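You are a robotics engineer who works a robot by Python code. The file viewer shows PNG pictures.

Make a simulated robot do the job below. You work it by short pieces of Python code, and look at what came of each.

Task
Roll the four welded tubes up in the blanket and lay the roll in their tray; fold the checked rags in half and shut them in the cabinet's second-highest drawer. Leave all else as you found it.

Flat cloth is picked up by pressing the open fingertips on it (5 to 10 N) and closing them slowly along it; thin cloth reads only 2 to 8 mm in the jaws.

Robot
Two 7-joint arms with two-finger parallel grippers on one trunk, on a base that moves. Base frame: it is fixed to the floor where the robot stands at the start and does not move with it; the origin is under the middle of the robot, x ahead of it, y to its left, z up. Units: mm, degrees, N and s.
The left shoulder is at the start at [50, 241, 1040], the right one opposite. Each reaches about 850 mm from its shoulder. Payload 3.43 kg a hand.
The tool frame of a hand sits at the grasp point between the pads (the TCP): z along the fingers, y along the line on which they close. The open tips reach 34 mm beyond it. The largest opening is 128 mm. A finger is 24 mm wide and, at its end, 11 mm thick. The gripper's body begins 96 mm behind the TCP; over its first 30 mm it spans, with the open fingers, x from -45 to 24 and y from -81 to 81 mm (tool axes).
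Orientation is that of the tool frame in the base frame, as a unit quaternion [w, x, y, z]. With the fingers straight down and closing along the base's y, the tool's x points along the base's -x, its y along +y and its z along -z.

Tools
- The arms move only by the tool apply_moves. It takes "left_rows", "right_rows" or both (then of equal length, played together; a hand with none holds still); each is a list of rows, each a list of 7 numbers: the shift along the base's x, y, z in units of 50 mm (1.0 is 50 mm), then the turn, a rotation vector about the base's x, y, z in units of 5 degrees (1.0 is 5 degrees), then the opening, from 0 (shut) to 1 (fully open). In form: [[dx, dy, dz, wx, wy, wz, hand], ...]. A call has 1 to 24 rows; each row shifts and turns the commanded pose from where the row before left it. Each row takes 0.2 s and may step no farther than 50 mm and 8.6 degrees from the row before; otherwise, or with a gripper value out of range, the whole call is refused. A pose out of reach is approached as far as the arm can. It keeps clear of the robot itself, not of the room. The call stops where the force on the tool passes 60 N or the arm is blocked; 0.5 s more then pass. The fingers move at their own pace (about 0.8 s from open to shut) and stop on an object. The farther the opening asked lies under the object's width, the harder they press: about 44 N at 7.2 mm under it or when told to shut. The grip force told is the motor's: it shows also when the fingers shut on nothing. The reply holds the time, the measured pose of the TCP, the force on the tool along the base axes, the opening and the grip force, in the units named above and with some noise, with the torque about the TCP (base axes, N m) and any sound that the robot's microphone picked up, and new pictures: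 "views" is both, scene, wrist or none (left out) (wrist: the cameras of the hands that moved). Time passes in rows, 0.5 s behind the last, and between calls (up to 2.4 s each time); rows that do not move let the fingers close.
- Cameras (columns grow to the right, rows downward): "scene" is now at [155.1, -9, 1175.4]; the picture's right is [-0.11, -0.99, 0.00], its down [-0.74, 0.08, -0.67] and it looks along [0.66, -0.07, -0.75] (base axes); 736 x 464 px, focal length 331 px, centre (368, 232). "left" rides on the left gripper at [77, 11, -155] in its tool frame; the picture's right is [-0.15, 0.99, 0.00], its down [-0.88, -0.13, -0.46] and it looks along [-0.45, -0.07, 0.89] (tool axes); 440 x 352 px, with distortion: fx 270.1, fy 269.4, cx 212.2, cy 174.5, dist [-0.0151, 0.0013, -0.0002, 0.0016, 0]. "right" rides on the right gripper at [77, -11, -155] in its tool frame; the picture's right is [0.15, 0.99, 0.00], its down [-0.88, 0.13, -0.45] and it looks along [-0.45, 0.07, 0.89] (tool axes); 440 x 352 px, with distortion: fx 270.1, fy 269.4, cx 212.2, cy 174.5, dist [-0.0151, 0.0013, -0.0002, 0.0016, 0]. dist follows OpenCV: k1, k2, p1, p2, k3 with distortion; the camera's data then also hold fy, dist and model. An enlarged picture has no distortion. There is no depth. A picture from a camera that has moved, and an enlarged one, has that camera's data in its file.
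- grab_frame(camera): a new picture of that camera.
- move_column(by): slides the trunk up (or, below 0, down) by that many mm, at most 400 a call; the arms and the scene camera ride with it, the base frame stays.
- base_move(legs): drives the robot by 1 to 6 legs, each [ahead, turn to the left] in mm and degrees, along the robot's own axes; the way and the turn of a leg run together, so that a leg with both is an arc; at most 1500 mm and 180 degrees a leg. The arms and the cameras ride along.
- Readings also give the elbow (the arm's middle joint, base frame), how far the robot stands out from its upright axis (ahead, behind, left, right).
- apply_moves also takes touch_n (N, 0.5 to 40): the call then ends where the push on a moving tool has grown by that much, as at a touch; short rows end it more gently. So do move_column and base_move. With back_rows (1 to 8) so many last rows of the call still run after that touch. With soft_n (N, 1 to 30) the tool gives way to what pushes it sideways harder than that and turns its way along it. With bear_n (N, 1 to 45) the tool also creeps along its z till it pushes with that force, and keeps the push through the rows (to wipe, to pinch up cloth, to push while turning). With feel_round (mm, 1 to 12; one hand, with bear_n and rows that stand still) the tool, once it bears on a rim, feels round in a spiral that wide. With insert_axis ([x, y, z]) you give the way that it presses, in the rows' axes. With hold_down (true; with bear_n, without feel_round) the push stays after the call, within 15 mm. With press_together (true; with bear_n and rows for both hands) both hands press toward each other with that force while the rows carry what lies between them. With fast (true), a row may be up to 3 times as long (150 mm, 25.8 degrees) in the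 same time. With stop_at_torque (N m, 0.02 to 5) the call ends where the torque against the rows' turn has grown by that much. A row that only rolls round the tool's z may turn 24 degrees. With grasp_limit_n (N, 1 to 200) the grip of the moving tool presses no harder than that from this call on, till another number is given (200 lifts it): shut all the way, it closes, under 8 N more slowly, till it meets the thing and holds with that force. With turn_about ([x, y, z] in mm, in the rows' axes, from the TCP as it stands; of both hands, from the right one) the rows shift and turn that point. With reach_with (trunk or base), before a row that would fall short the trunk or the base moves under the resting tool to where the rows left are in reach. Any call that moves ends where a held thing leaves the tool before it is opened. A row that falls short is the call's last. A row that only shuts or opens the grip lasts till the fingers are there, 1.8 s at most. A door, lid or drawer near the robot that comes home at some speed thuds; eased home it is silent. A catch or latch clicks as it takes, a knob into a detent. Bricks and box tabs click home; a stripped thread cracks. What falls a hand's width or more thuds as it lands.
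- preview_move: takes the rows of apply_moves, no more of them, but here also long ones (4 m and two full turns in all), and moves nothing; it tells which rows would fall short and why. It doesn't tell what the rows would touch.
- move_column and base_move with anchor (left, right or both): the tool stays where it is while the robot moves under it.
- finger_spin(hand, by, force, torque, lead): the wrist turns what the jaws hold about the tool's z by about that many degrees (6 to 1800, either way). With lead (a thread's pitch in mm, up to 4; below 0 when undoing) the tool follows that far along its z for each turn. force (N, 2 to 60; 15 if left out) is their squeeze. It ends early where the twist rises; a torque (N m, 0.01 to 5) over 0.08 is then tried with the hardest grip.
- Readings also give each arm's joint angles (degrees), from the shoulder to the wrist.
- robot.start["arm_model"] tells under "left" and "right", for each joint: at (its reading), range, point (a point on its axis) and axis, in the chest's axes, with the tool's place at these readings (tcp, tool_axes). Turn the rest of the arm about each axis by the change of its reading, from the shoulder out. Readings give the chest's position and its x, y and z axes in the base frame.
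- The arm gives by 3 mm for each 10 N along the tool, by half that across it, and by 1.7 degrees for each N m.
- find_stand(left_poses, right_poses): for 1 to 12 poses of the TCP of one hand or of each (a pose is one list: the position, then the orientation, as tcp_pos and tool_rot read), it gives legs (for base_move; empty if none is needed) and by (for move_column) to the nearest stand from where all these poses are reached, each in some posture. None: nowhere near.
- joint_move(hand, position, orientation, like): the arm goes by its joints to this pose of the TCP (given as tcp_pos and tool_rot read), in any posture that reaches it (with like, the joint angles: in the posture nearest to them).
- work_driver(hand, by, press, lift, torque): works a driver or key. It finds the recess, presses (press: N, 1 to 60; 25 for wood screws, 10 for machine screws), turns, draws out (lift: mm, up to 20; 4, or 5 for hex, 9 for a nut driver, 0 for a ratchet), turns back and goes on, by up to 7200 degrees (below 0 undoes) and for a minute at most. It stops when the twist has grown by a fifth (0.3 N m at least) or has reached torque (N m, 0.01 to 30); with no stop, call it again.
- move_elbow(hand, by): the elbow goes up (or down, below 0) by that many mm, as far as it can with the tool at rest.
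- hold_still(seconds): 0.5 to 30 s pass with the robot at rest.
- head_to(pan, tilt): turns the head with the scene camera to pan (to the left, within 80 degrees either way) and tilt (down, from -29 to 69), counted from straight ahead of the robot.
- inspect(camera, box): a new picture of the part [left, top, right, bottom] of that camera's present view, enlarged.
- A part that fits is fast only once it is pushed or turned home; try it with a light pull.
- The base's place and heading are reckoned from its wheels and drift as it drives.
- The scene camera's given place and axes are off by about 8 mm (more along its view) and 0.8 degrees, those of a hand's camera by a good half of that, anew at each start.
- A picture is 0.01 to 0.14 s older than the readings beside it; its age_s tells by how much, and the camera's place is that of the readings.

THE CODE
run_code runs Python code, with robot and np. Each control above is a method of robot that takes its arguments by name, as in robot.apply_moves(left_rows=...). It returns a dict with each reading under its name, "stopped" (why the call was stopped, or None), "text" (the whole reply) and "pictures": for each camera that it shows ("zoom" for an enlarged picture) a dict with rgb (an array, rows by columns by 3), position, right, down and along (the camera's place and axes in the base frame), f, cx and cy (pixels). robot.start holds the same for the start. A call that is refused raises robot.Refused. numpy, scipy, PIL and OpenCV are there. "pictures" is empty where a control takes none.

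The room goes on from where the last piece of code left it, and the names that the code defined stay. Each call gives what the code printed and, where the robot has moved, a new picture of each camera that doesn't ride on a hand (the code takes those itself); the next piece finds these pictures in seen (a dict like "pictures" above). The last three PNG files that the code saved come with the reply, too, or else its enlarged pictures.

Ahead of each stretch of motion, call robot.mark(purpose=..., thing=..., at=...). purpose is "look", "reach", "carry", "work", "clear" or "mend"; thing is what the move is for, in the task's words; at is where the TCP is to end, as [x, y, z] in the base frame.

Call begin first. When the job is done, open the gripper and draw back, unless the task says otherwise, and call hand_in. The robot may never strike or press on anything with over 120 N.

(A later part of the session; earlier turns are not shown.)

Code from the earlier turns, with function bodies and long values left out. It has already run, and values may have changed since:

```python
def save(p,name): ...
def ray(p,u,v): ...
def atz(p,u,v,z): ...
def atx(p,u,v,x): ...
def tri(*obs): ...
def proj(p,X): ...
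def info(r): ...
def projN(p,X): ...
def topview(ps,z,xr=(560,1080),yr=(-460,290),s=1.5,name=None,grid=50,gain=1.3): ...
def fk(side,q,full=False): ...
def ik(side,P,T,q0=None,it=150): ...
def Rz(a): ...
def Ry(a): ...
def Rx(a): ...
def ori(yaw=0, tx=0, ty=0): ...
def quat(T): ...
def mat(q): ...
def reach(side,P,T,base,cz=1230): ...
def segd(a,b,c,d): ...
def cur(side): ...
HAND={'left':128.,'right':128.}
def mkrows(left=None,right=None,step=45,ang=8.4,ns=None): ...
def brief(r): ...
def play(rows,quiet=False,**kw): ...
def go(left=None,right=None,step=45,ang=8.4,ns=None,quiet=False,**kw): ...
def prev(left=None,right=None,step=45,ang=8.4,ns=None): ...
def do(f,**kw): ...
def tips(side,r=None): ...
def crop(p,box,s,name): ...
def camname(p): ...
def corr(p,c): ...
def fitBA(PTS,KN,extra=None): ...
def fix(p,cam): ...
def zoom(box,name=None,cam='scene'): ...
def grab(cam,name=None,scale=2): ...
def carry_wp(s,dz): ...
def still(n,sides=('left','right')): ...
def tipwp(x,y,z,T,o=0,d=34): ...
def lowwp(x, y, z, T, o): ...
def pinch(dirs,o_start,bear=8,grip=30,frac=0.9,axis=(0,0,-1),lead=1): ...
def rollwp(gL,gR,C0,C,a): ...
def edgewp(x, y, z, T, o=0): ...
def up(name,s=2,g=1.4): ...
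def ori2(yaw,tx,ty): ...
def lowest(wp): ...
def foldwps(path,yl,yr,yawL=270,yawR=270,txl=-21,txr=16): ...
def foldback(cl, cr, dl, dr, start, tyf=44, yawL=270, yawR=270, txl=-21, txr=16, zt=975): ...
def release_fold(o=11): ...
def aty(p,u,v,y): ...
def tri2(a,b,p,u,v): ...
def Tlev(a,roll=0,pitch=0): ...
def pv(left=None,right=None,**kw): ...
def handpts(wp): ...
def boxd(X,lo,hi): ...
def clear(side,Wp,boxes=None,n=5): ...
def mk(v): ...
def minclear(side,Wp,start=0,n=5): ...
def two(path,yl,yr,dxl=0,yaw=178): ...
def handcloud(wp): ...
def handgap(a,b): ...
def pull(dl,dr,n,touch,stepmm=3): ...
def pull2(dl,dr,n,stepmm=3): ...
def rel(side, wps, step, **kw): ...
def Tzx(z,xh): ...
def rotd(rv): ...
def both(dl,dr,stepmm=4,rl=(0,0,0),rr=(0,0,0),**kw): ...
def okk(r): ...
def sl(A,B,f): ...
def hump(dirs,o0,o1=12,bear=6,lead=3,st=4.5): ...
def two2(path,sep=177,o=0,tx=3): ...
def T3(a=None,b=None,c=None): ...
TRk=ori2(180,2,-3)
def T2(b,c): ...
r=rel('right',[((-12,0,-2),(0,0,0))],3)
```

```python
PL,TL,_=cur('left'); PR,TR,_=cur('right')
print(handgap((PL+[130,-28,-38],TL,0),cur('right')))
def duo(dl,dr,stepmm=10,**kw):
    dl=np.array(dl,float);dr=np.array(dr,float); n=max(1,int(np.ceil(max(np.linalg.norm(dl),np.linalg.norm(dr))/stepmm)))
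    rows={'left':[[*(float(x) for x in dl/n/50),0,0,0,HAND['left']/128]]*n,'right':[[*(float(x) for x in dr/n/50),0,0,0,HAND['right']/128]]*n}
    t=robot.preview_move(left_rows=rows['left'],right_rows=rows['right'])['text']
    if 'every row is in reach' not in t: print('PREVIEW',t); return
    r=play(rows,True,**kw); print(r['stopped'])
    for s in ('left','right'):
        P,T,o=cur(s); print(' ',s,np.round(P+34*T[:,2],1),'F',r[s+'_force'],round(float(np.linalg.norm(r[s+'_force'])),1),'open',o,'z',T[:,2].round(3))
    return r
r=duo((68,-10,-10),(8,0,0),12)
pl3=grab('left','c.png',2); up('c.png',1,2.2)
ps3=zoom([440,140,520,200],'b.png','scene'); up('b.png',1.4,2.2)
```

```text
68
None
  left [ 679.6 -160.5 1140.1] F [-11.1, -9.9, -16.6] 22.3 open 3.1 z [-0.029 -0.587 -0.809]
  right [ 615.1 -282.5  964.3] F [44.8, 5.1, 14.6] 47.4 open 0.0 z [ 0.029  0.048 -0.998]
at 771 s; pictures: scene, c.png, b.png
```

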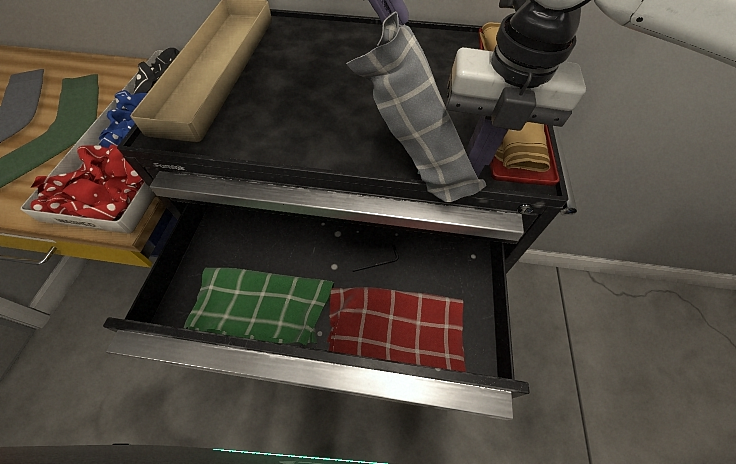

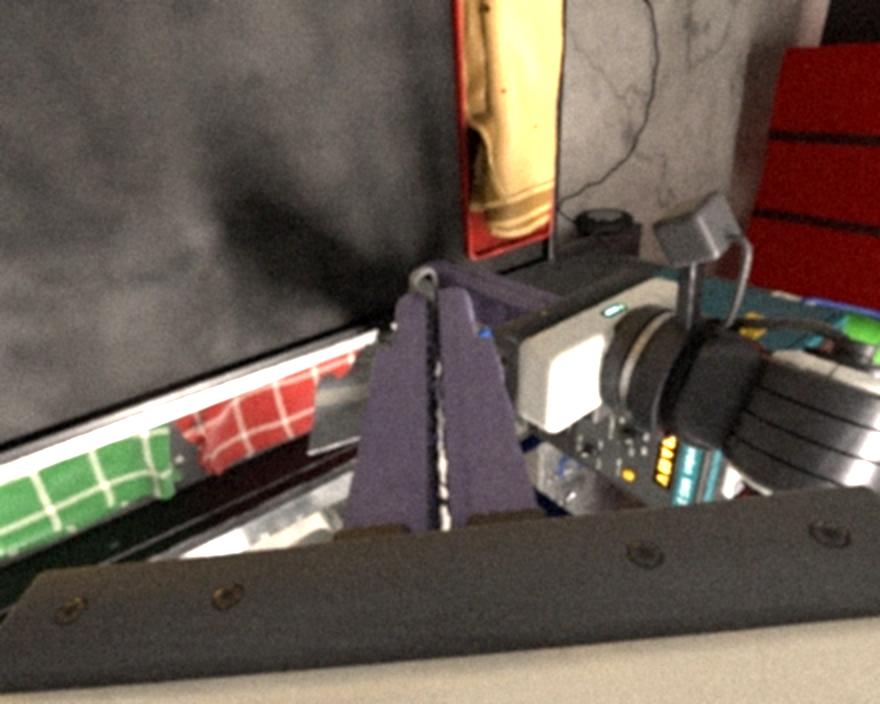

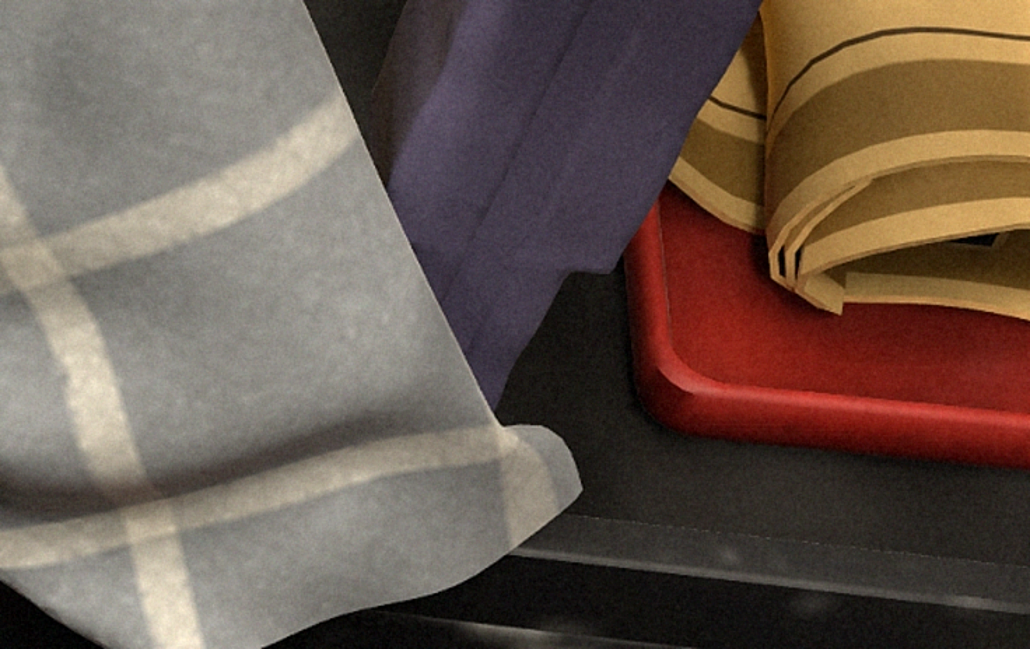

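```python
r=duo((66,-16,-27),(-5,0,0),12)
pl3=zoom([170,120,260,192],'c.png','left'); up('c.png',2.2,2.6)
ps3=zoom([440,140,520,200],'b.png','scene'); up('b.png',1.4,2.2)
pr3=zoom([140,110,270,214],'a.png','right'); up('a.png',2,2.4)
```

```text
None
  left [ 741.9 -177.2 1115.1] F [-16.5, -7.2, -14.2] 22.9 open 3.1 z [-0.036 -0.592 -0.805]
  right [ 614.9 -282.1  964.5] F [55.3, 3.9, 13.1] 57.0 open 0.0 z [ 0.045  0.049 -0.998]
at 773 s; pictures: scene, c.png, b.png, a.png
```

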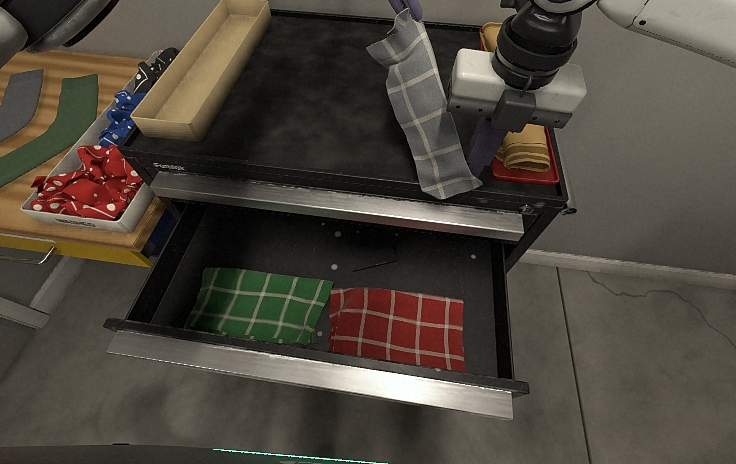

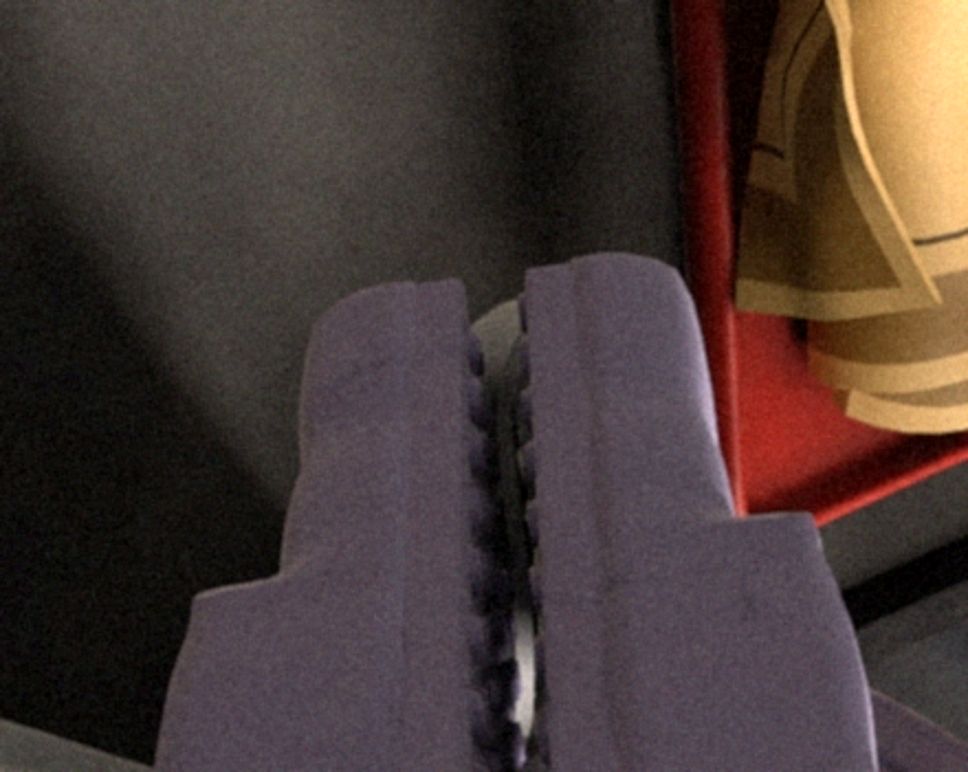

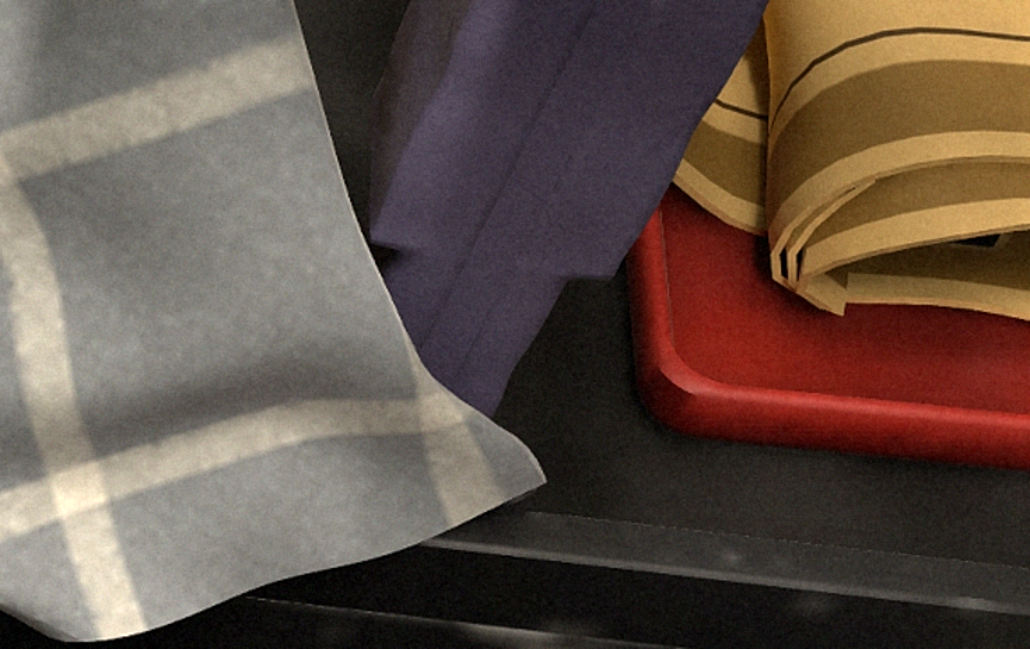

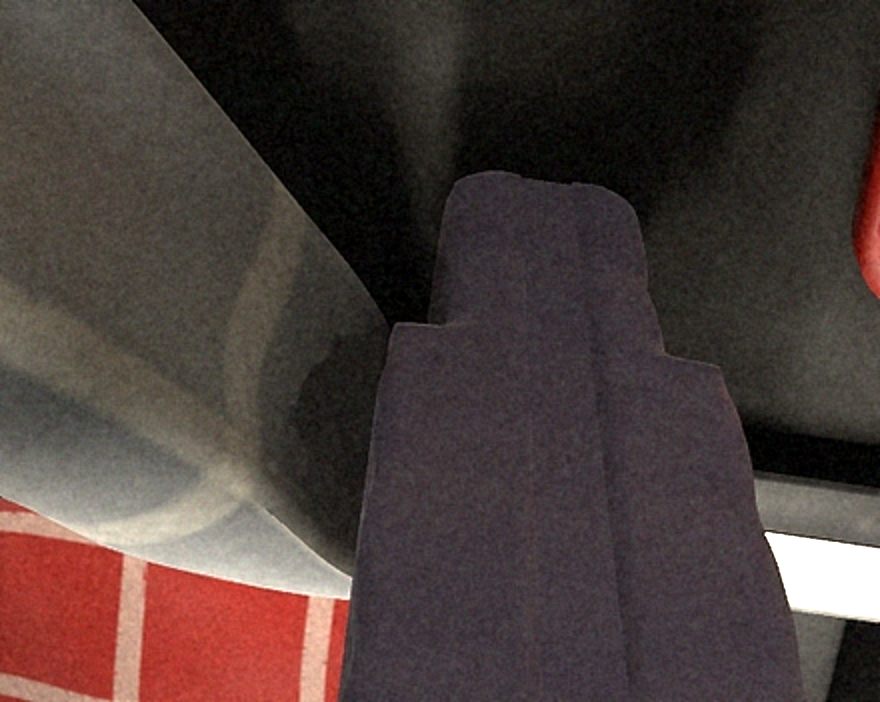

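```python
print('rim foot',atz(pr3,800/2,432/2,960),'rim top inner',atz(pr3,800/2,473/2,970))
r=rel('right',[((30,0,6),(0,0,0))],10)
P,T,o=cur('right')
r=go(None,[tipwp(645,-285,1000,TRk,30)],step=20,quiet=True); print(r['left_force'],r['right_force'])
pr3=zoom([170,140,260,212],'a.png','right'); up('a.png',2.2,2.6)
ps3=zoom([440,140,520,200],'b.png','scene'); up('b.png',1.4,2.2)
```

```text
rim foot [ 597.856 -317.321  960.   ] rim top inner [ 596.997 -316.364  970.   ]
None | right [ 619.7 -281.2  964. ] F [11.4, 2.8, 7.8] 14.1 open 0.0 34.4
[-8.9, -4.9, -9.8] [-0.6, 1.4, -0.2]
at 776 s; pictures: scene, a.png, b.png
```

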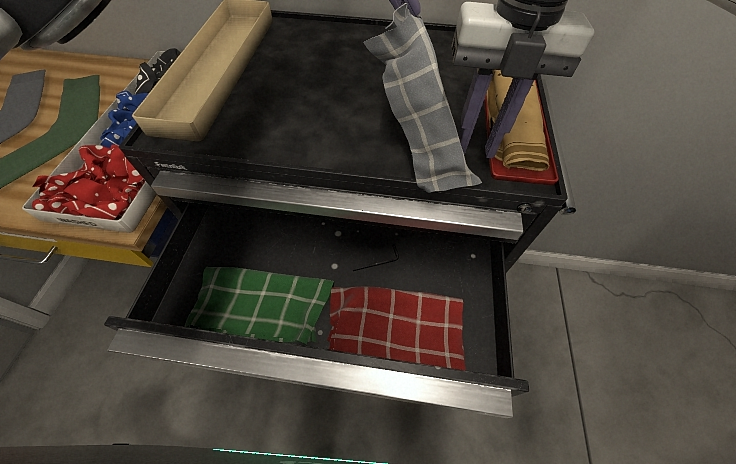

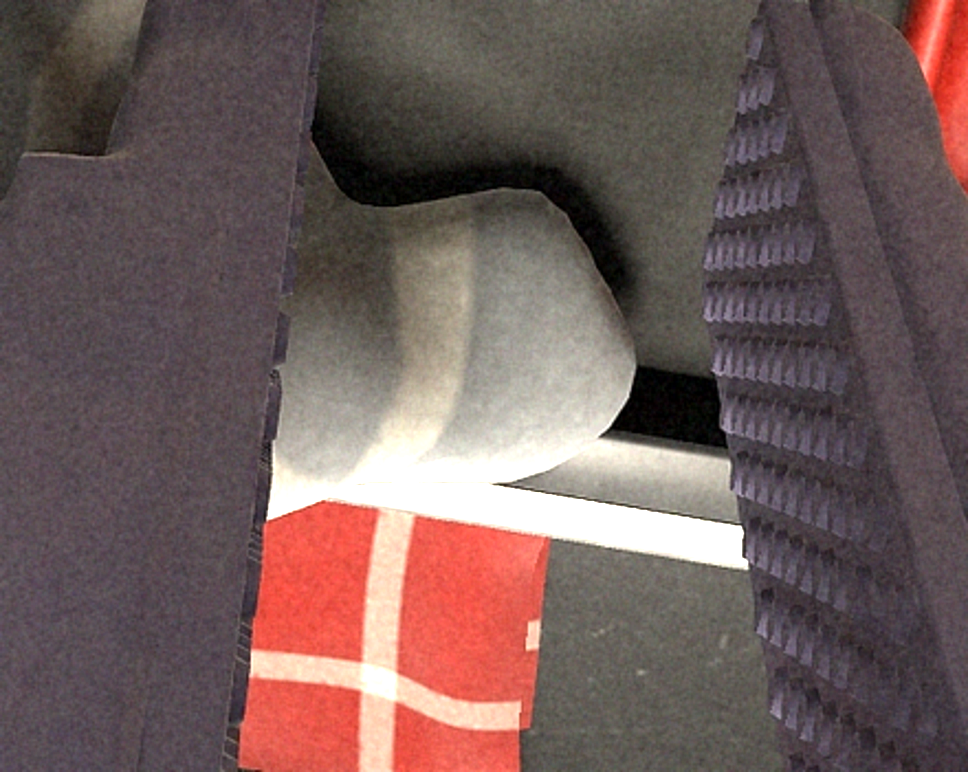

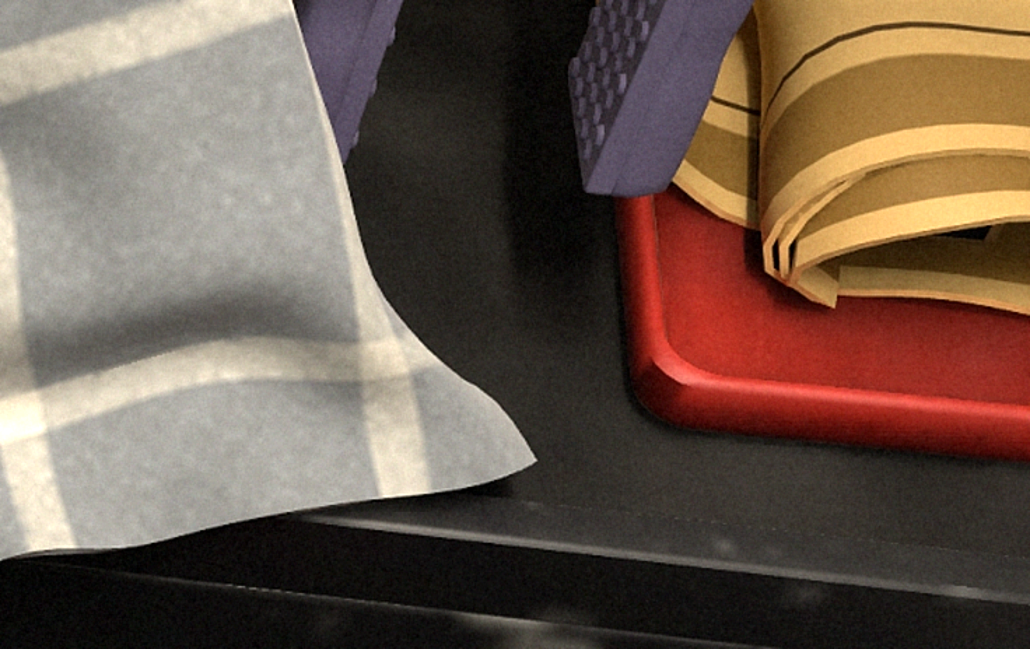

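```python
for uv in ((340,190),(380,207),(470,198),(530,190),(635,360)):
    print(uv,[np.round(atz(pr3,uv[0]/2.2,uv[1]/2.2,z),1) for z in (960,970)])
for uv in ((295,0),(365,260),(400,330),(470,382),(537,460)):
    print(uv,[np.round(atz(ps3,uv[0]/1.4,uv[1]/1.4,z),1) for z in (957,970,985)])
pr4=grab('right','a.png',2); up('a.png',1.2,2.4)
pl4=grab('left','c.png',2); up('c.png',1.2,2.4)
ps4=zoom([340,0,520,205],'b.png','scene'); up('b.png',1.6,2.0)
print(cur('left')[0]+34*cur('left')[1][:,2])
```

```text
(340, 190) [array([ 611.2, -274.1,  960. ]), array([ 616.6, -274.1,  970. ])]
(380, 207) [array([ 610.2, -277.7,  960. ]), array([ 615.6, -277.6,  970. ])]
(470, 198) [array([ 612.4, -285.4,  960. ]), array([ 617.7, -284.9,  970. ])]
(530, 190) [array([ 614.1, -290.4,  960. ]), array([ 619.3, -289.7,  970. ])]
(635, 360) [array([ 598.7, -302.6,  960. ]), array([ 604.6, -301.4,  970. ])]
(295, 0) [array([ 700.3, -274.1,  957. ]), array([ 685.7, -270.7,  970. ]), array([ 668.8, -266.7,  985. ])]
(365, 260) [array([ 647.9, -283. ,  957. ]), array([ 635.1, -279.2,  970. ]), array([ 620.3, -274.9,  985. ])]
(400, 330) [array([ 635. , -287.5,  957. ]), array([ 622.6, -283.6,  970. ]), array([ 608.3, -279.1,  985. ])]
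(470, 382) [array([ 626.5, -296.9,  957. ]), array([ 614.4, -292.7,  970. ]), array([ 600.4, -287.8,  985. ])]
(537, 460) [array([ 613.3, -305.4,  957. ]), array([ 601.6, -300.9,  970. ]), array([ 588.1, -295.7,  985. ])]
[ 742.195 -174.316 1121.094]
at 776 s; pictures: a.png, c.png, b.png
```

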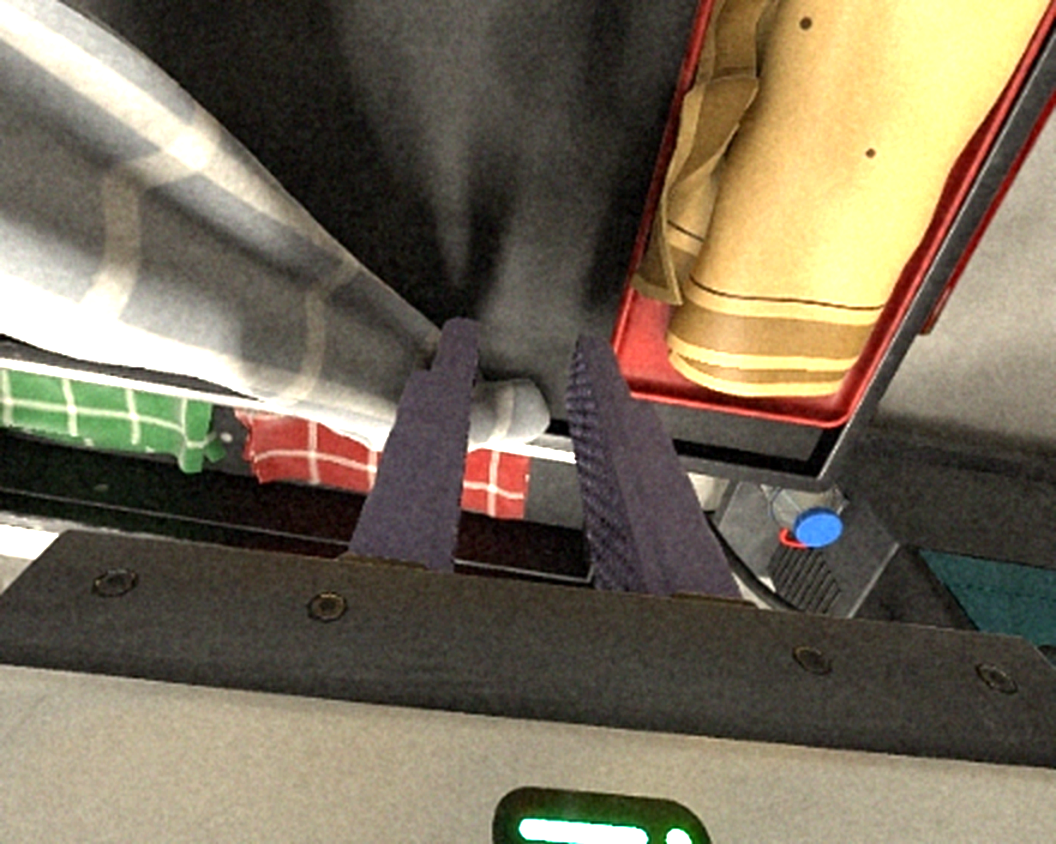

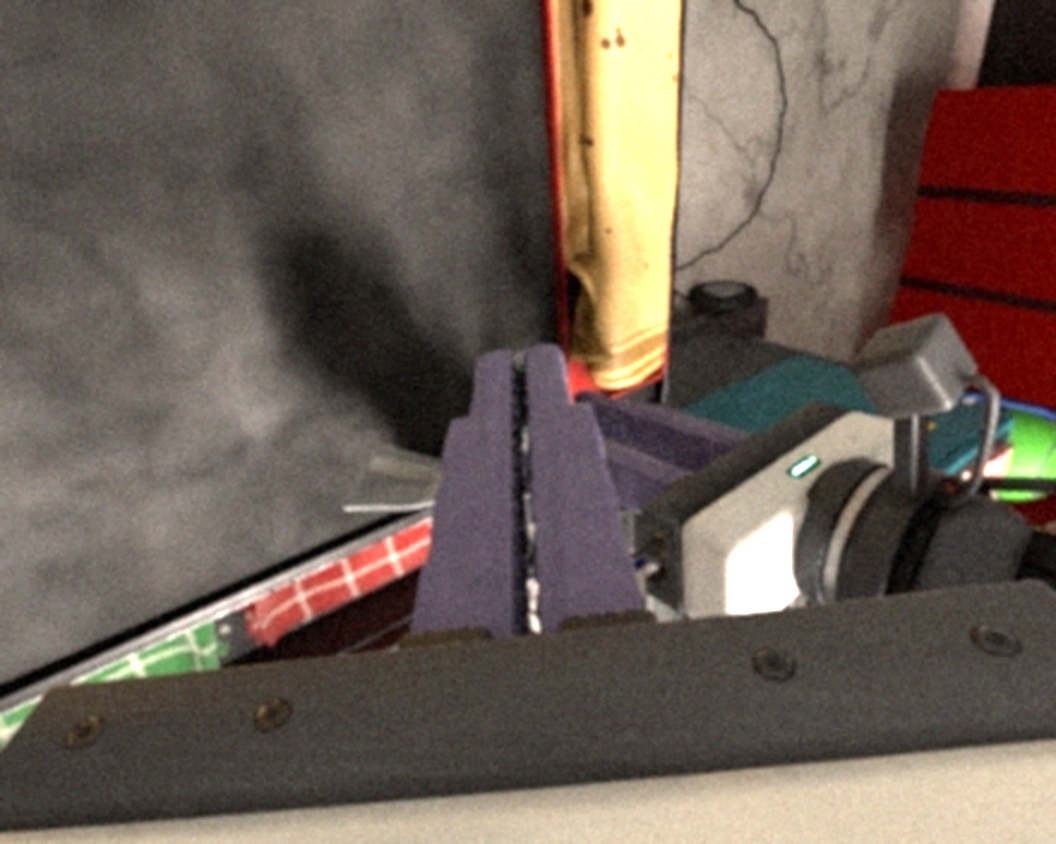

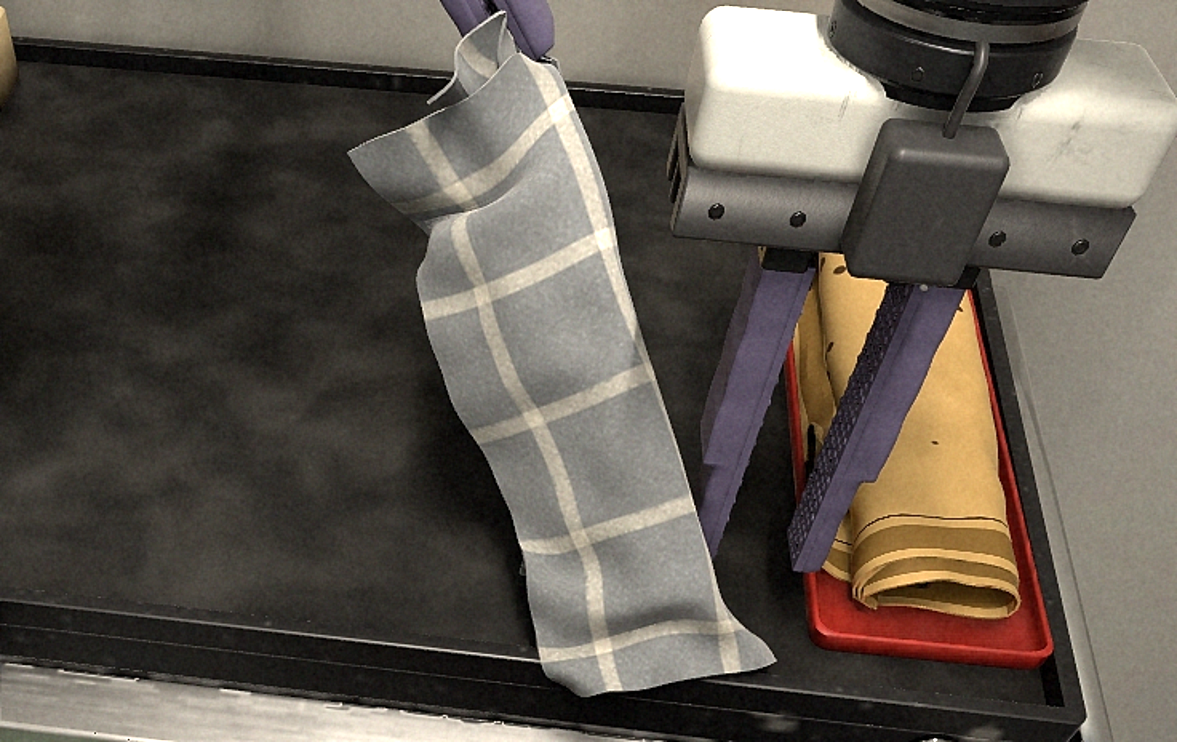

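```python
def plane(p,a,b):
    o,d1=ray(p,*a); _,d2=ray(p,*b); n=np.cross(d1,d2); n/=np.linalg.norm(n); return n,n@o
n1,c1=plane(pr4,(260/2.4,185/2.4),(440/2.4,335/2.4))
n2,c2=plane(ps4,(650/1.6,365/1.6),(712/1.6,578/1.6))
for z in (957,960,970,985,1020,1121):
    print(z,np.round(np.linalg.solve(np.array([n1,n2,[0,0,1]]),[c1,c2,z]),1))
tipL=cur('left')[0]+34*cur('left')[1][:,2]
# line from the left tip that lies in the right camera's plane
print(n1@tipL-c1,n2@tipL-c2)
for y in (-275,-280,-285): print(y,(c1-n1[1]*y-n1[2]*957)/n1[0])
```

```text
957 [ 601.5 -290.3  957. ]
960 [ 604.4 -288.4  960. ]
970 [ 614.  -281.9  970. ]
985 [ 628.5 -272.1  985. ]
1020 [ 662.1 -249.4 1020. ]
1121 [ 759.3 -183.9 1121. ]
17.968092887968425 11.346394110127449
-275 611.8999846109789
-280 608.5084899026699
-285 605.1169951943608
at 776 s; pictures: none, as the robot has not moved
```

```python
TRk2=ori2(180,0,-5)
W=[tipwp(648,-288,975,TRk2,0),tipwp(642,-287,960.5,TRk2,0),tipwp(622,-287,959.5,TRk2,0)]
print(pv(None,W))
r=go(None,W,step=[12,6,5],ns=[4,0,0],quiet=True); P,T,o=cur('right'); print(np.round(P+34*T[:,2],1),r['right_force'],r['left_force'])
ps3=zoom([440,140,520,200],'b.png','scene'); up('b.png',1.4,2.2)
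pr3=zoom([140,110,270,214],'a.png','right'); up('a.png',2,2.6)
```

```text
every row is in reach
[ 624.5 -286.6  960.8] [4.9, 0.5, 4.3] [-8.4, -5.0, -9.6]
at 779 s; pictures: scene, b.png, a.png
```

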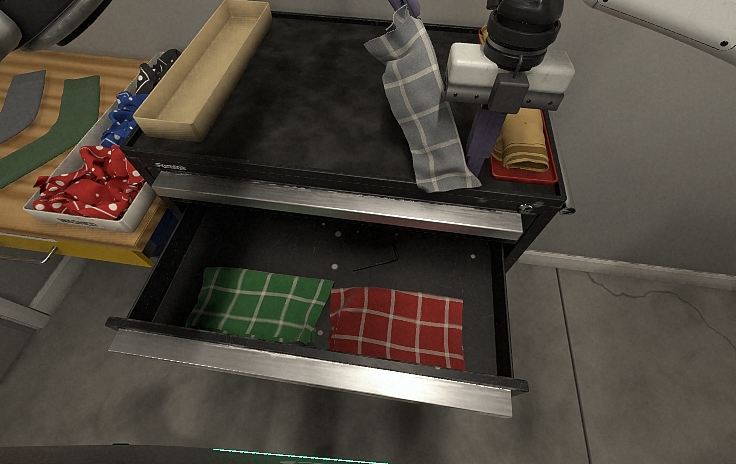

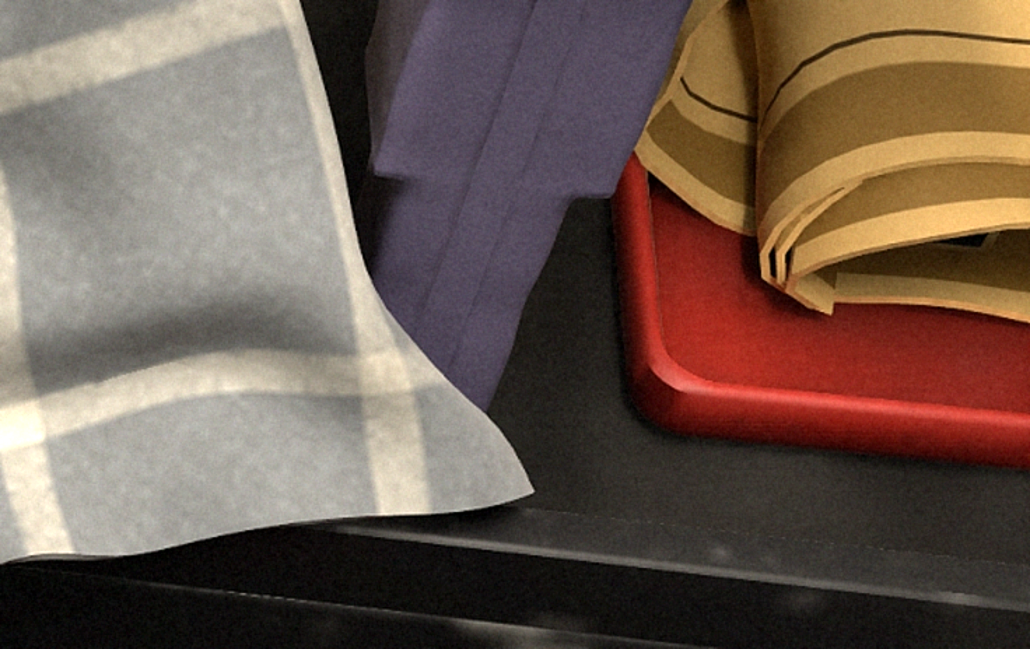

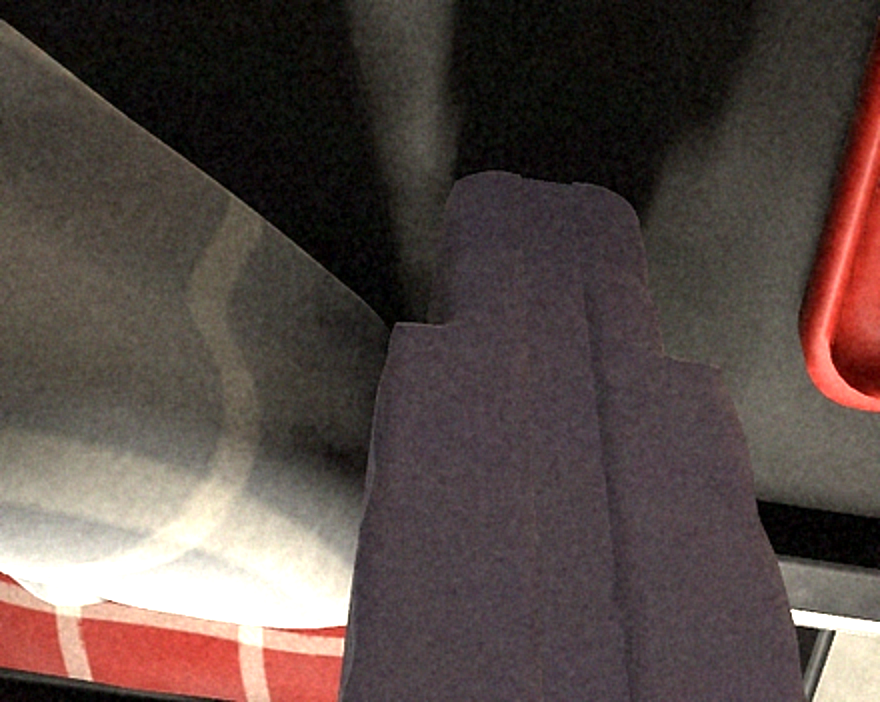

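```python
r=duo((12,0,-2),(-12,0,-3),3)
r=duo((0,0,0),(-12,0,-3),3)
ps3=zoom([440,140,520,200],'b.png','scene'); up('b.png',1.4,2.2)
pr3=zoom([140,110,270,214],'a.png','right'); up('a.png',2,2.6)
```

```text
PREVIEW left hand would fall short: row 2 (row 2: the arm is stretched; short by 4.0 mm and 0.0 degrees; no clear posture reaches the last pose from here; it does with the base 100.0 mm ahead and 0.0 to the left; it does with the tool turned by [1.0, -12.0, 9.0] degrees about the base axes; with reach_with the robot looks for a place from which the rows are in reach)
None
  left [ 742.9 -174.6 1119.5] F [-9.7, -5.6, -10.5] 15.4 open 3.1 z [-0.017 -0.592 -0.806]
  right [ 621.3 -286.6  960.7] F [18.1, 2.5, 7.0] 19.6 open 0.0 z [-0.06   0.008 -0.998]
at 780 s; pictures: scene, b.png, a.png
```

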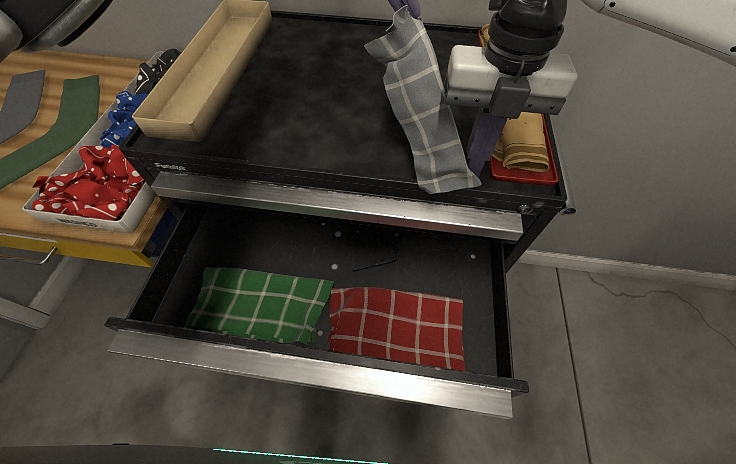

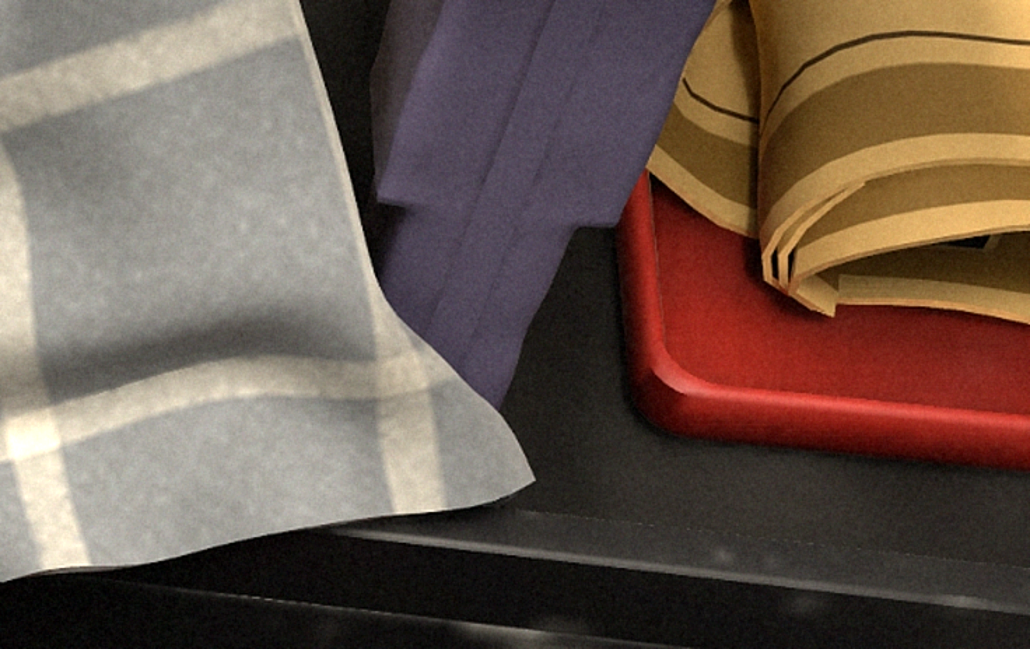

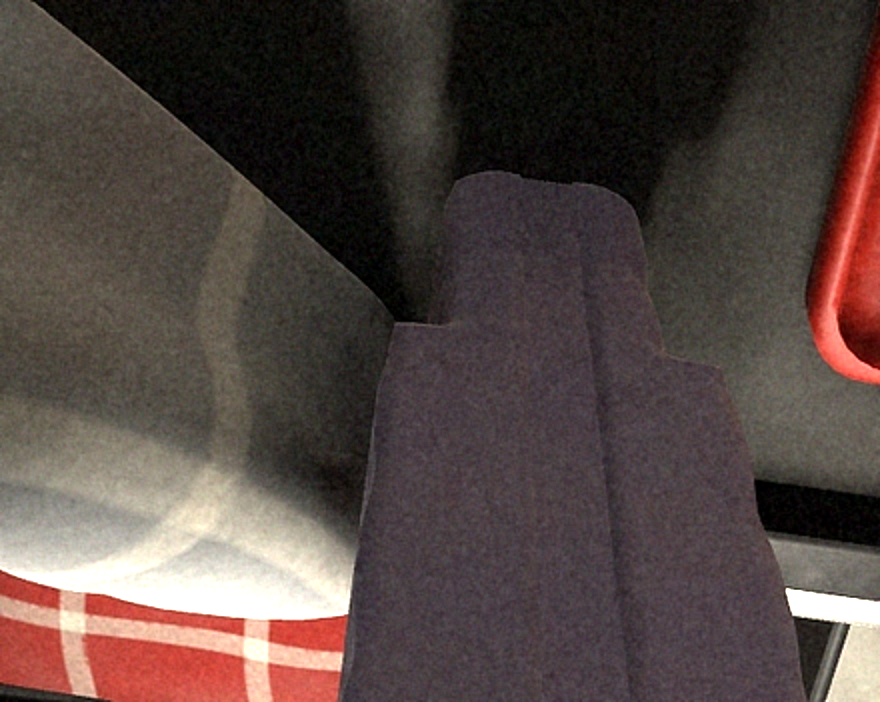

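```python
W=[tipwp(760,-177,1118,ori2(185,-36,15),0)]
t=pv(W,None); print(t)
if 'every row' in t:
    r=go(W,None,step=5,ang=4,quiet=True); print(r['stopped'],r['left_force'],r['right_force'],cur('left')[0]+34*cur('left')[1][:,2])
    r=duo((0,0,0),(-18,0,-4),3)
ps3=zoom([440,140,520,200],'b.png','scene'); up('b.png',1.4,2.2)
pr3=zoom([140,110,270,214],'a.png','right'); up('a.png',2,2.6)
```

```text
every row is in reach
None [-15.1, -6.3, -13.3] [22.4, 2.5, 6.1] [ 756.88  -179.772 1115.109]
None
  left [ 757.8 -179.9 1112.9] F [-17.0, -7.4, -13.6] 23.0 open 2.9 z [ 0.182 -0.592 -0.785]
  right [ 618.  -286.5  961.4] F [47.6, 3.4, 12.4] 49.3 open 0.0 z [-0.012  0.018 -1.   ]
at 783 s; pictures: scene, b.png, a.png
```

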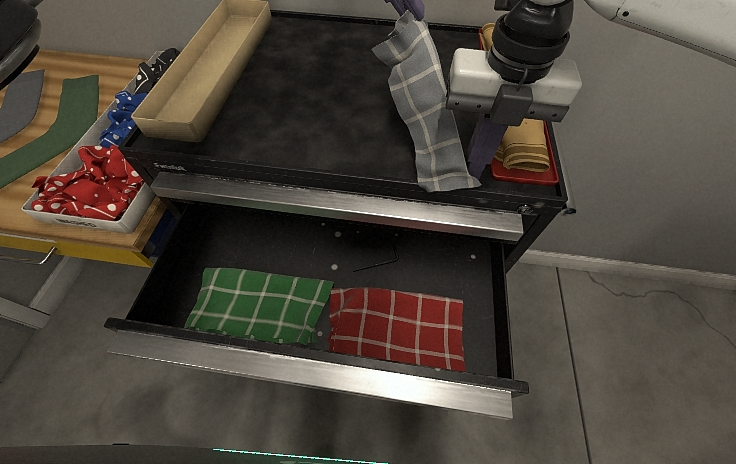

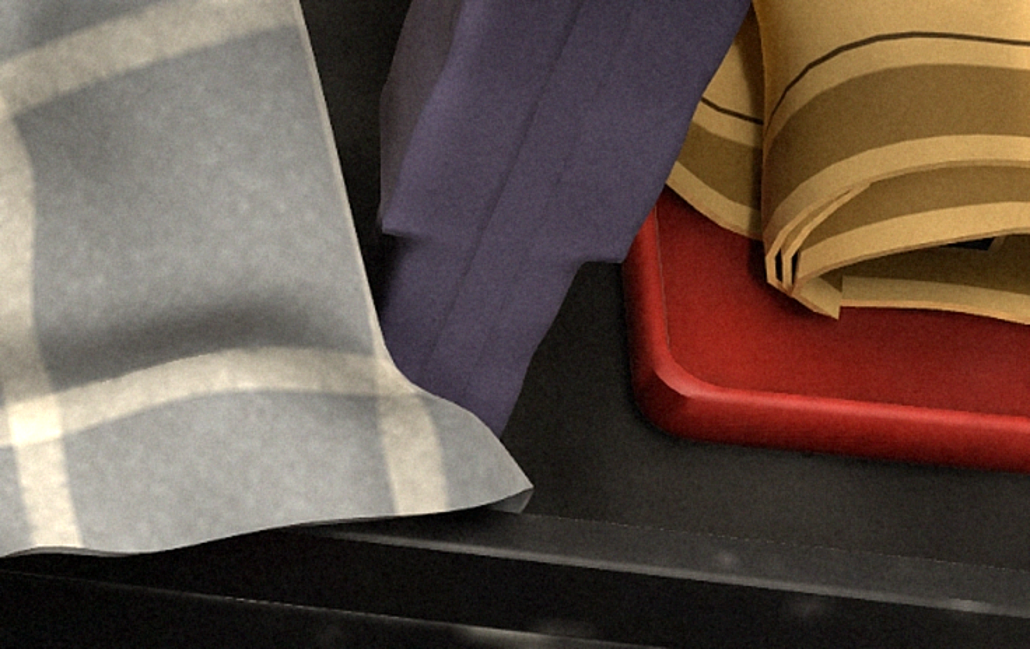

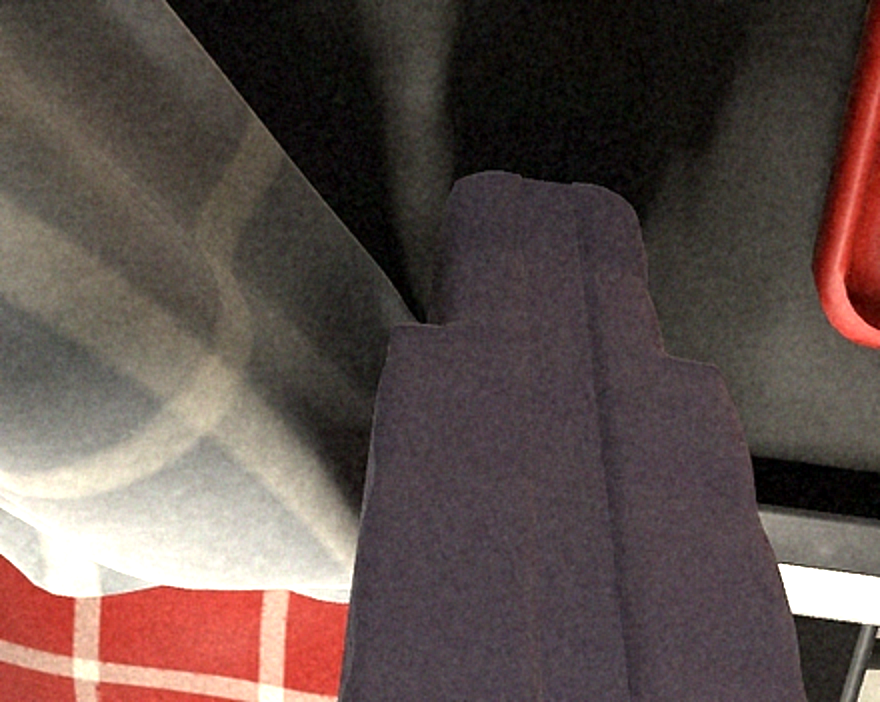

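```python
r=duo((-14,3,8),(-5,0,2.5),3)
ps3=zoom([440,140,520,200],'b.png','scene'); up('b.png',1.4,2.2)
pr3=zoom([140,110,270,214],'a.png','right'); up('a.png',2,2.6)
```

```text
None
  left [ 746.4 -175.8 1120.1] F [-13.6, -8.1, -14.3] 21.3 open 2.9 z [ 0.188 -0.589 -0.786]
  right [ 617.1 -286.6  961.7] F [53.4, 4.5, 6.2] 53.9 open 0.0 z [ 0.    0.02 -1.  ]
at 785 s; pictures: scene, b.png, a.png
```

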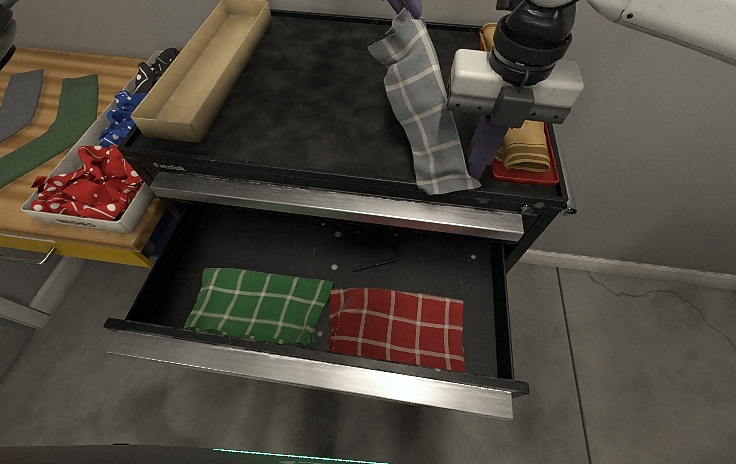

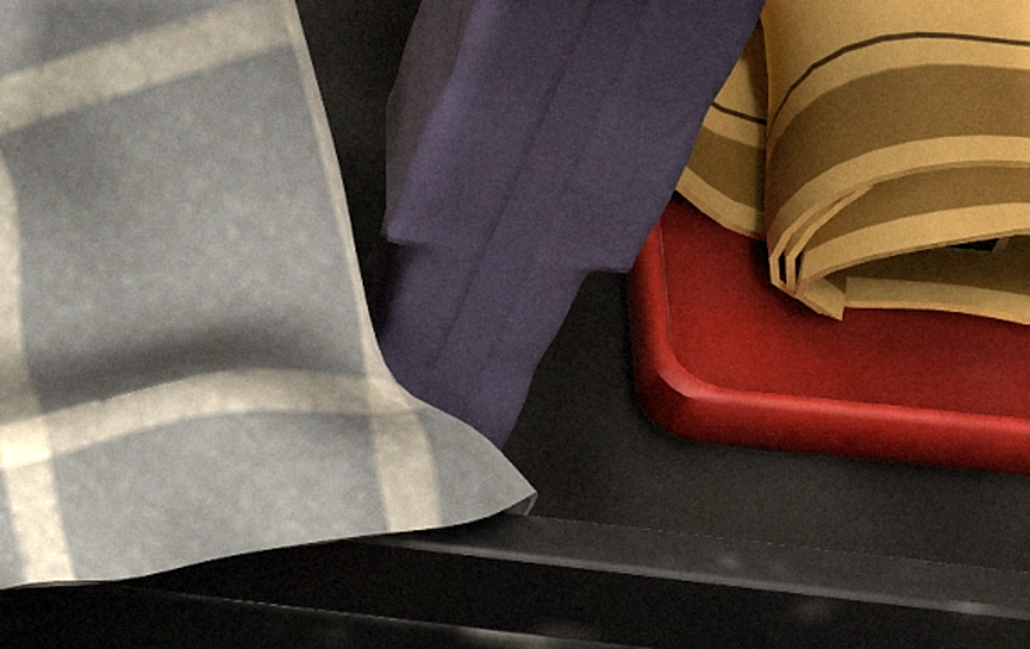

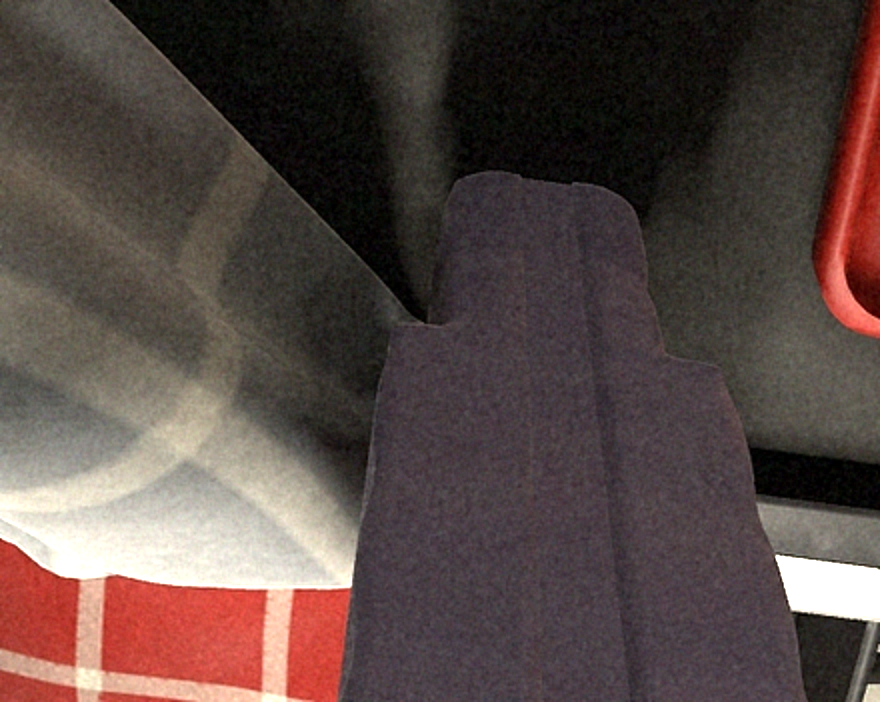

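```python
r=duo((-26,7,14),(-2.5,0,0),5)
ps3=zoom([440,140,520,200],'b.png','scene'); up('b.png',1.4,2.2)
pr3=zoom([140,110,270,214],'a.png','right'); up('a.png',2,2.6)
```

```text
None
  left [ 722.5 -168.1 1133. ] F [-9.1, -7.6, -15.0] 19.1 open 2.9 z [ 0.193 -0.588 -0.785]
  right [ 614.6 -286.6  961.8] F [53.8, 4.5, 7.3] 54.5 open 0.0 z [ 0.002  0.02  -1.   ]
at 787 s; pictures: scene, b.png, a.png
```

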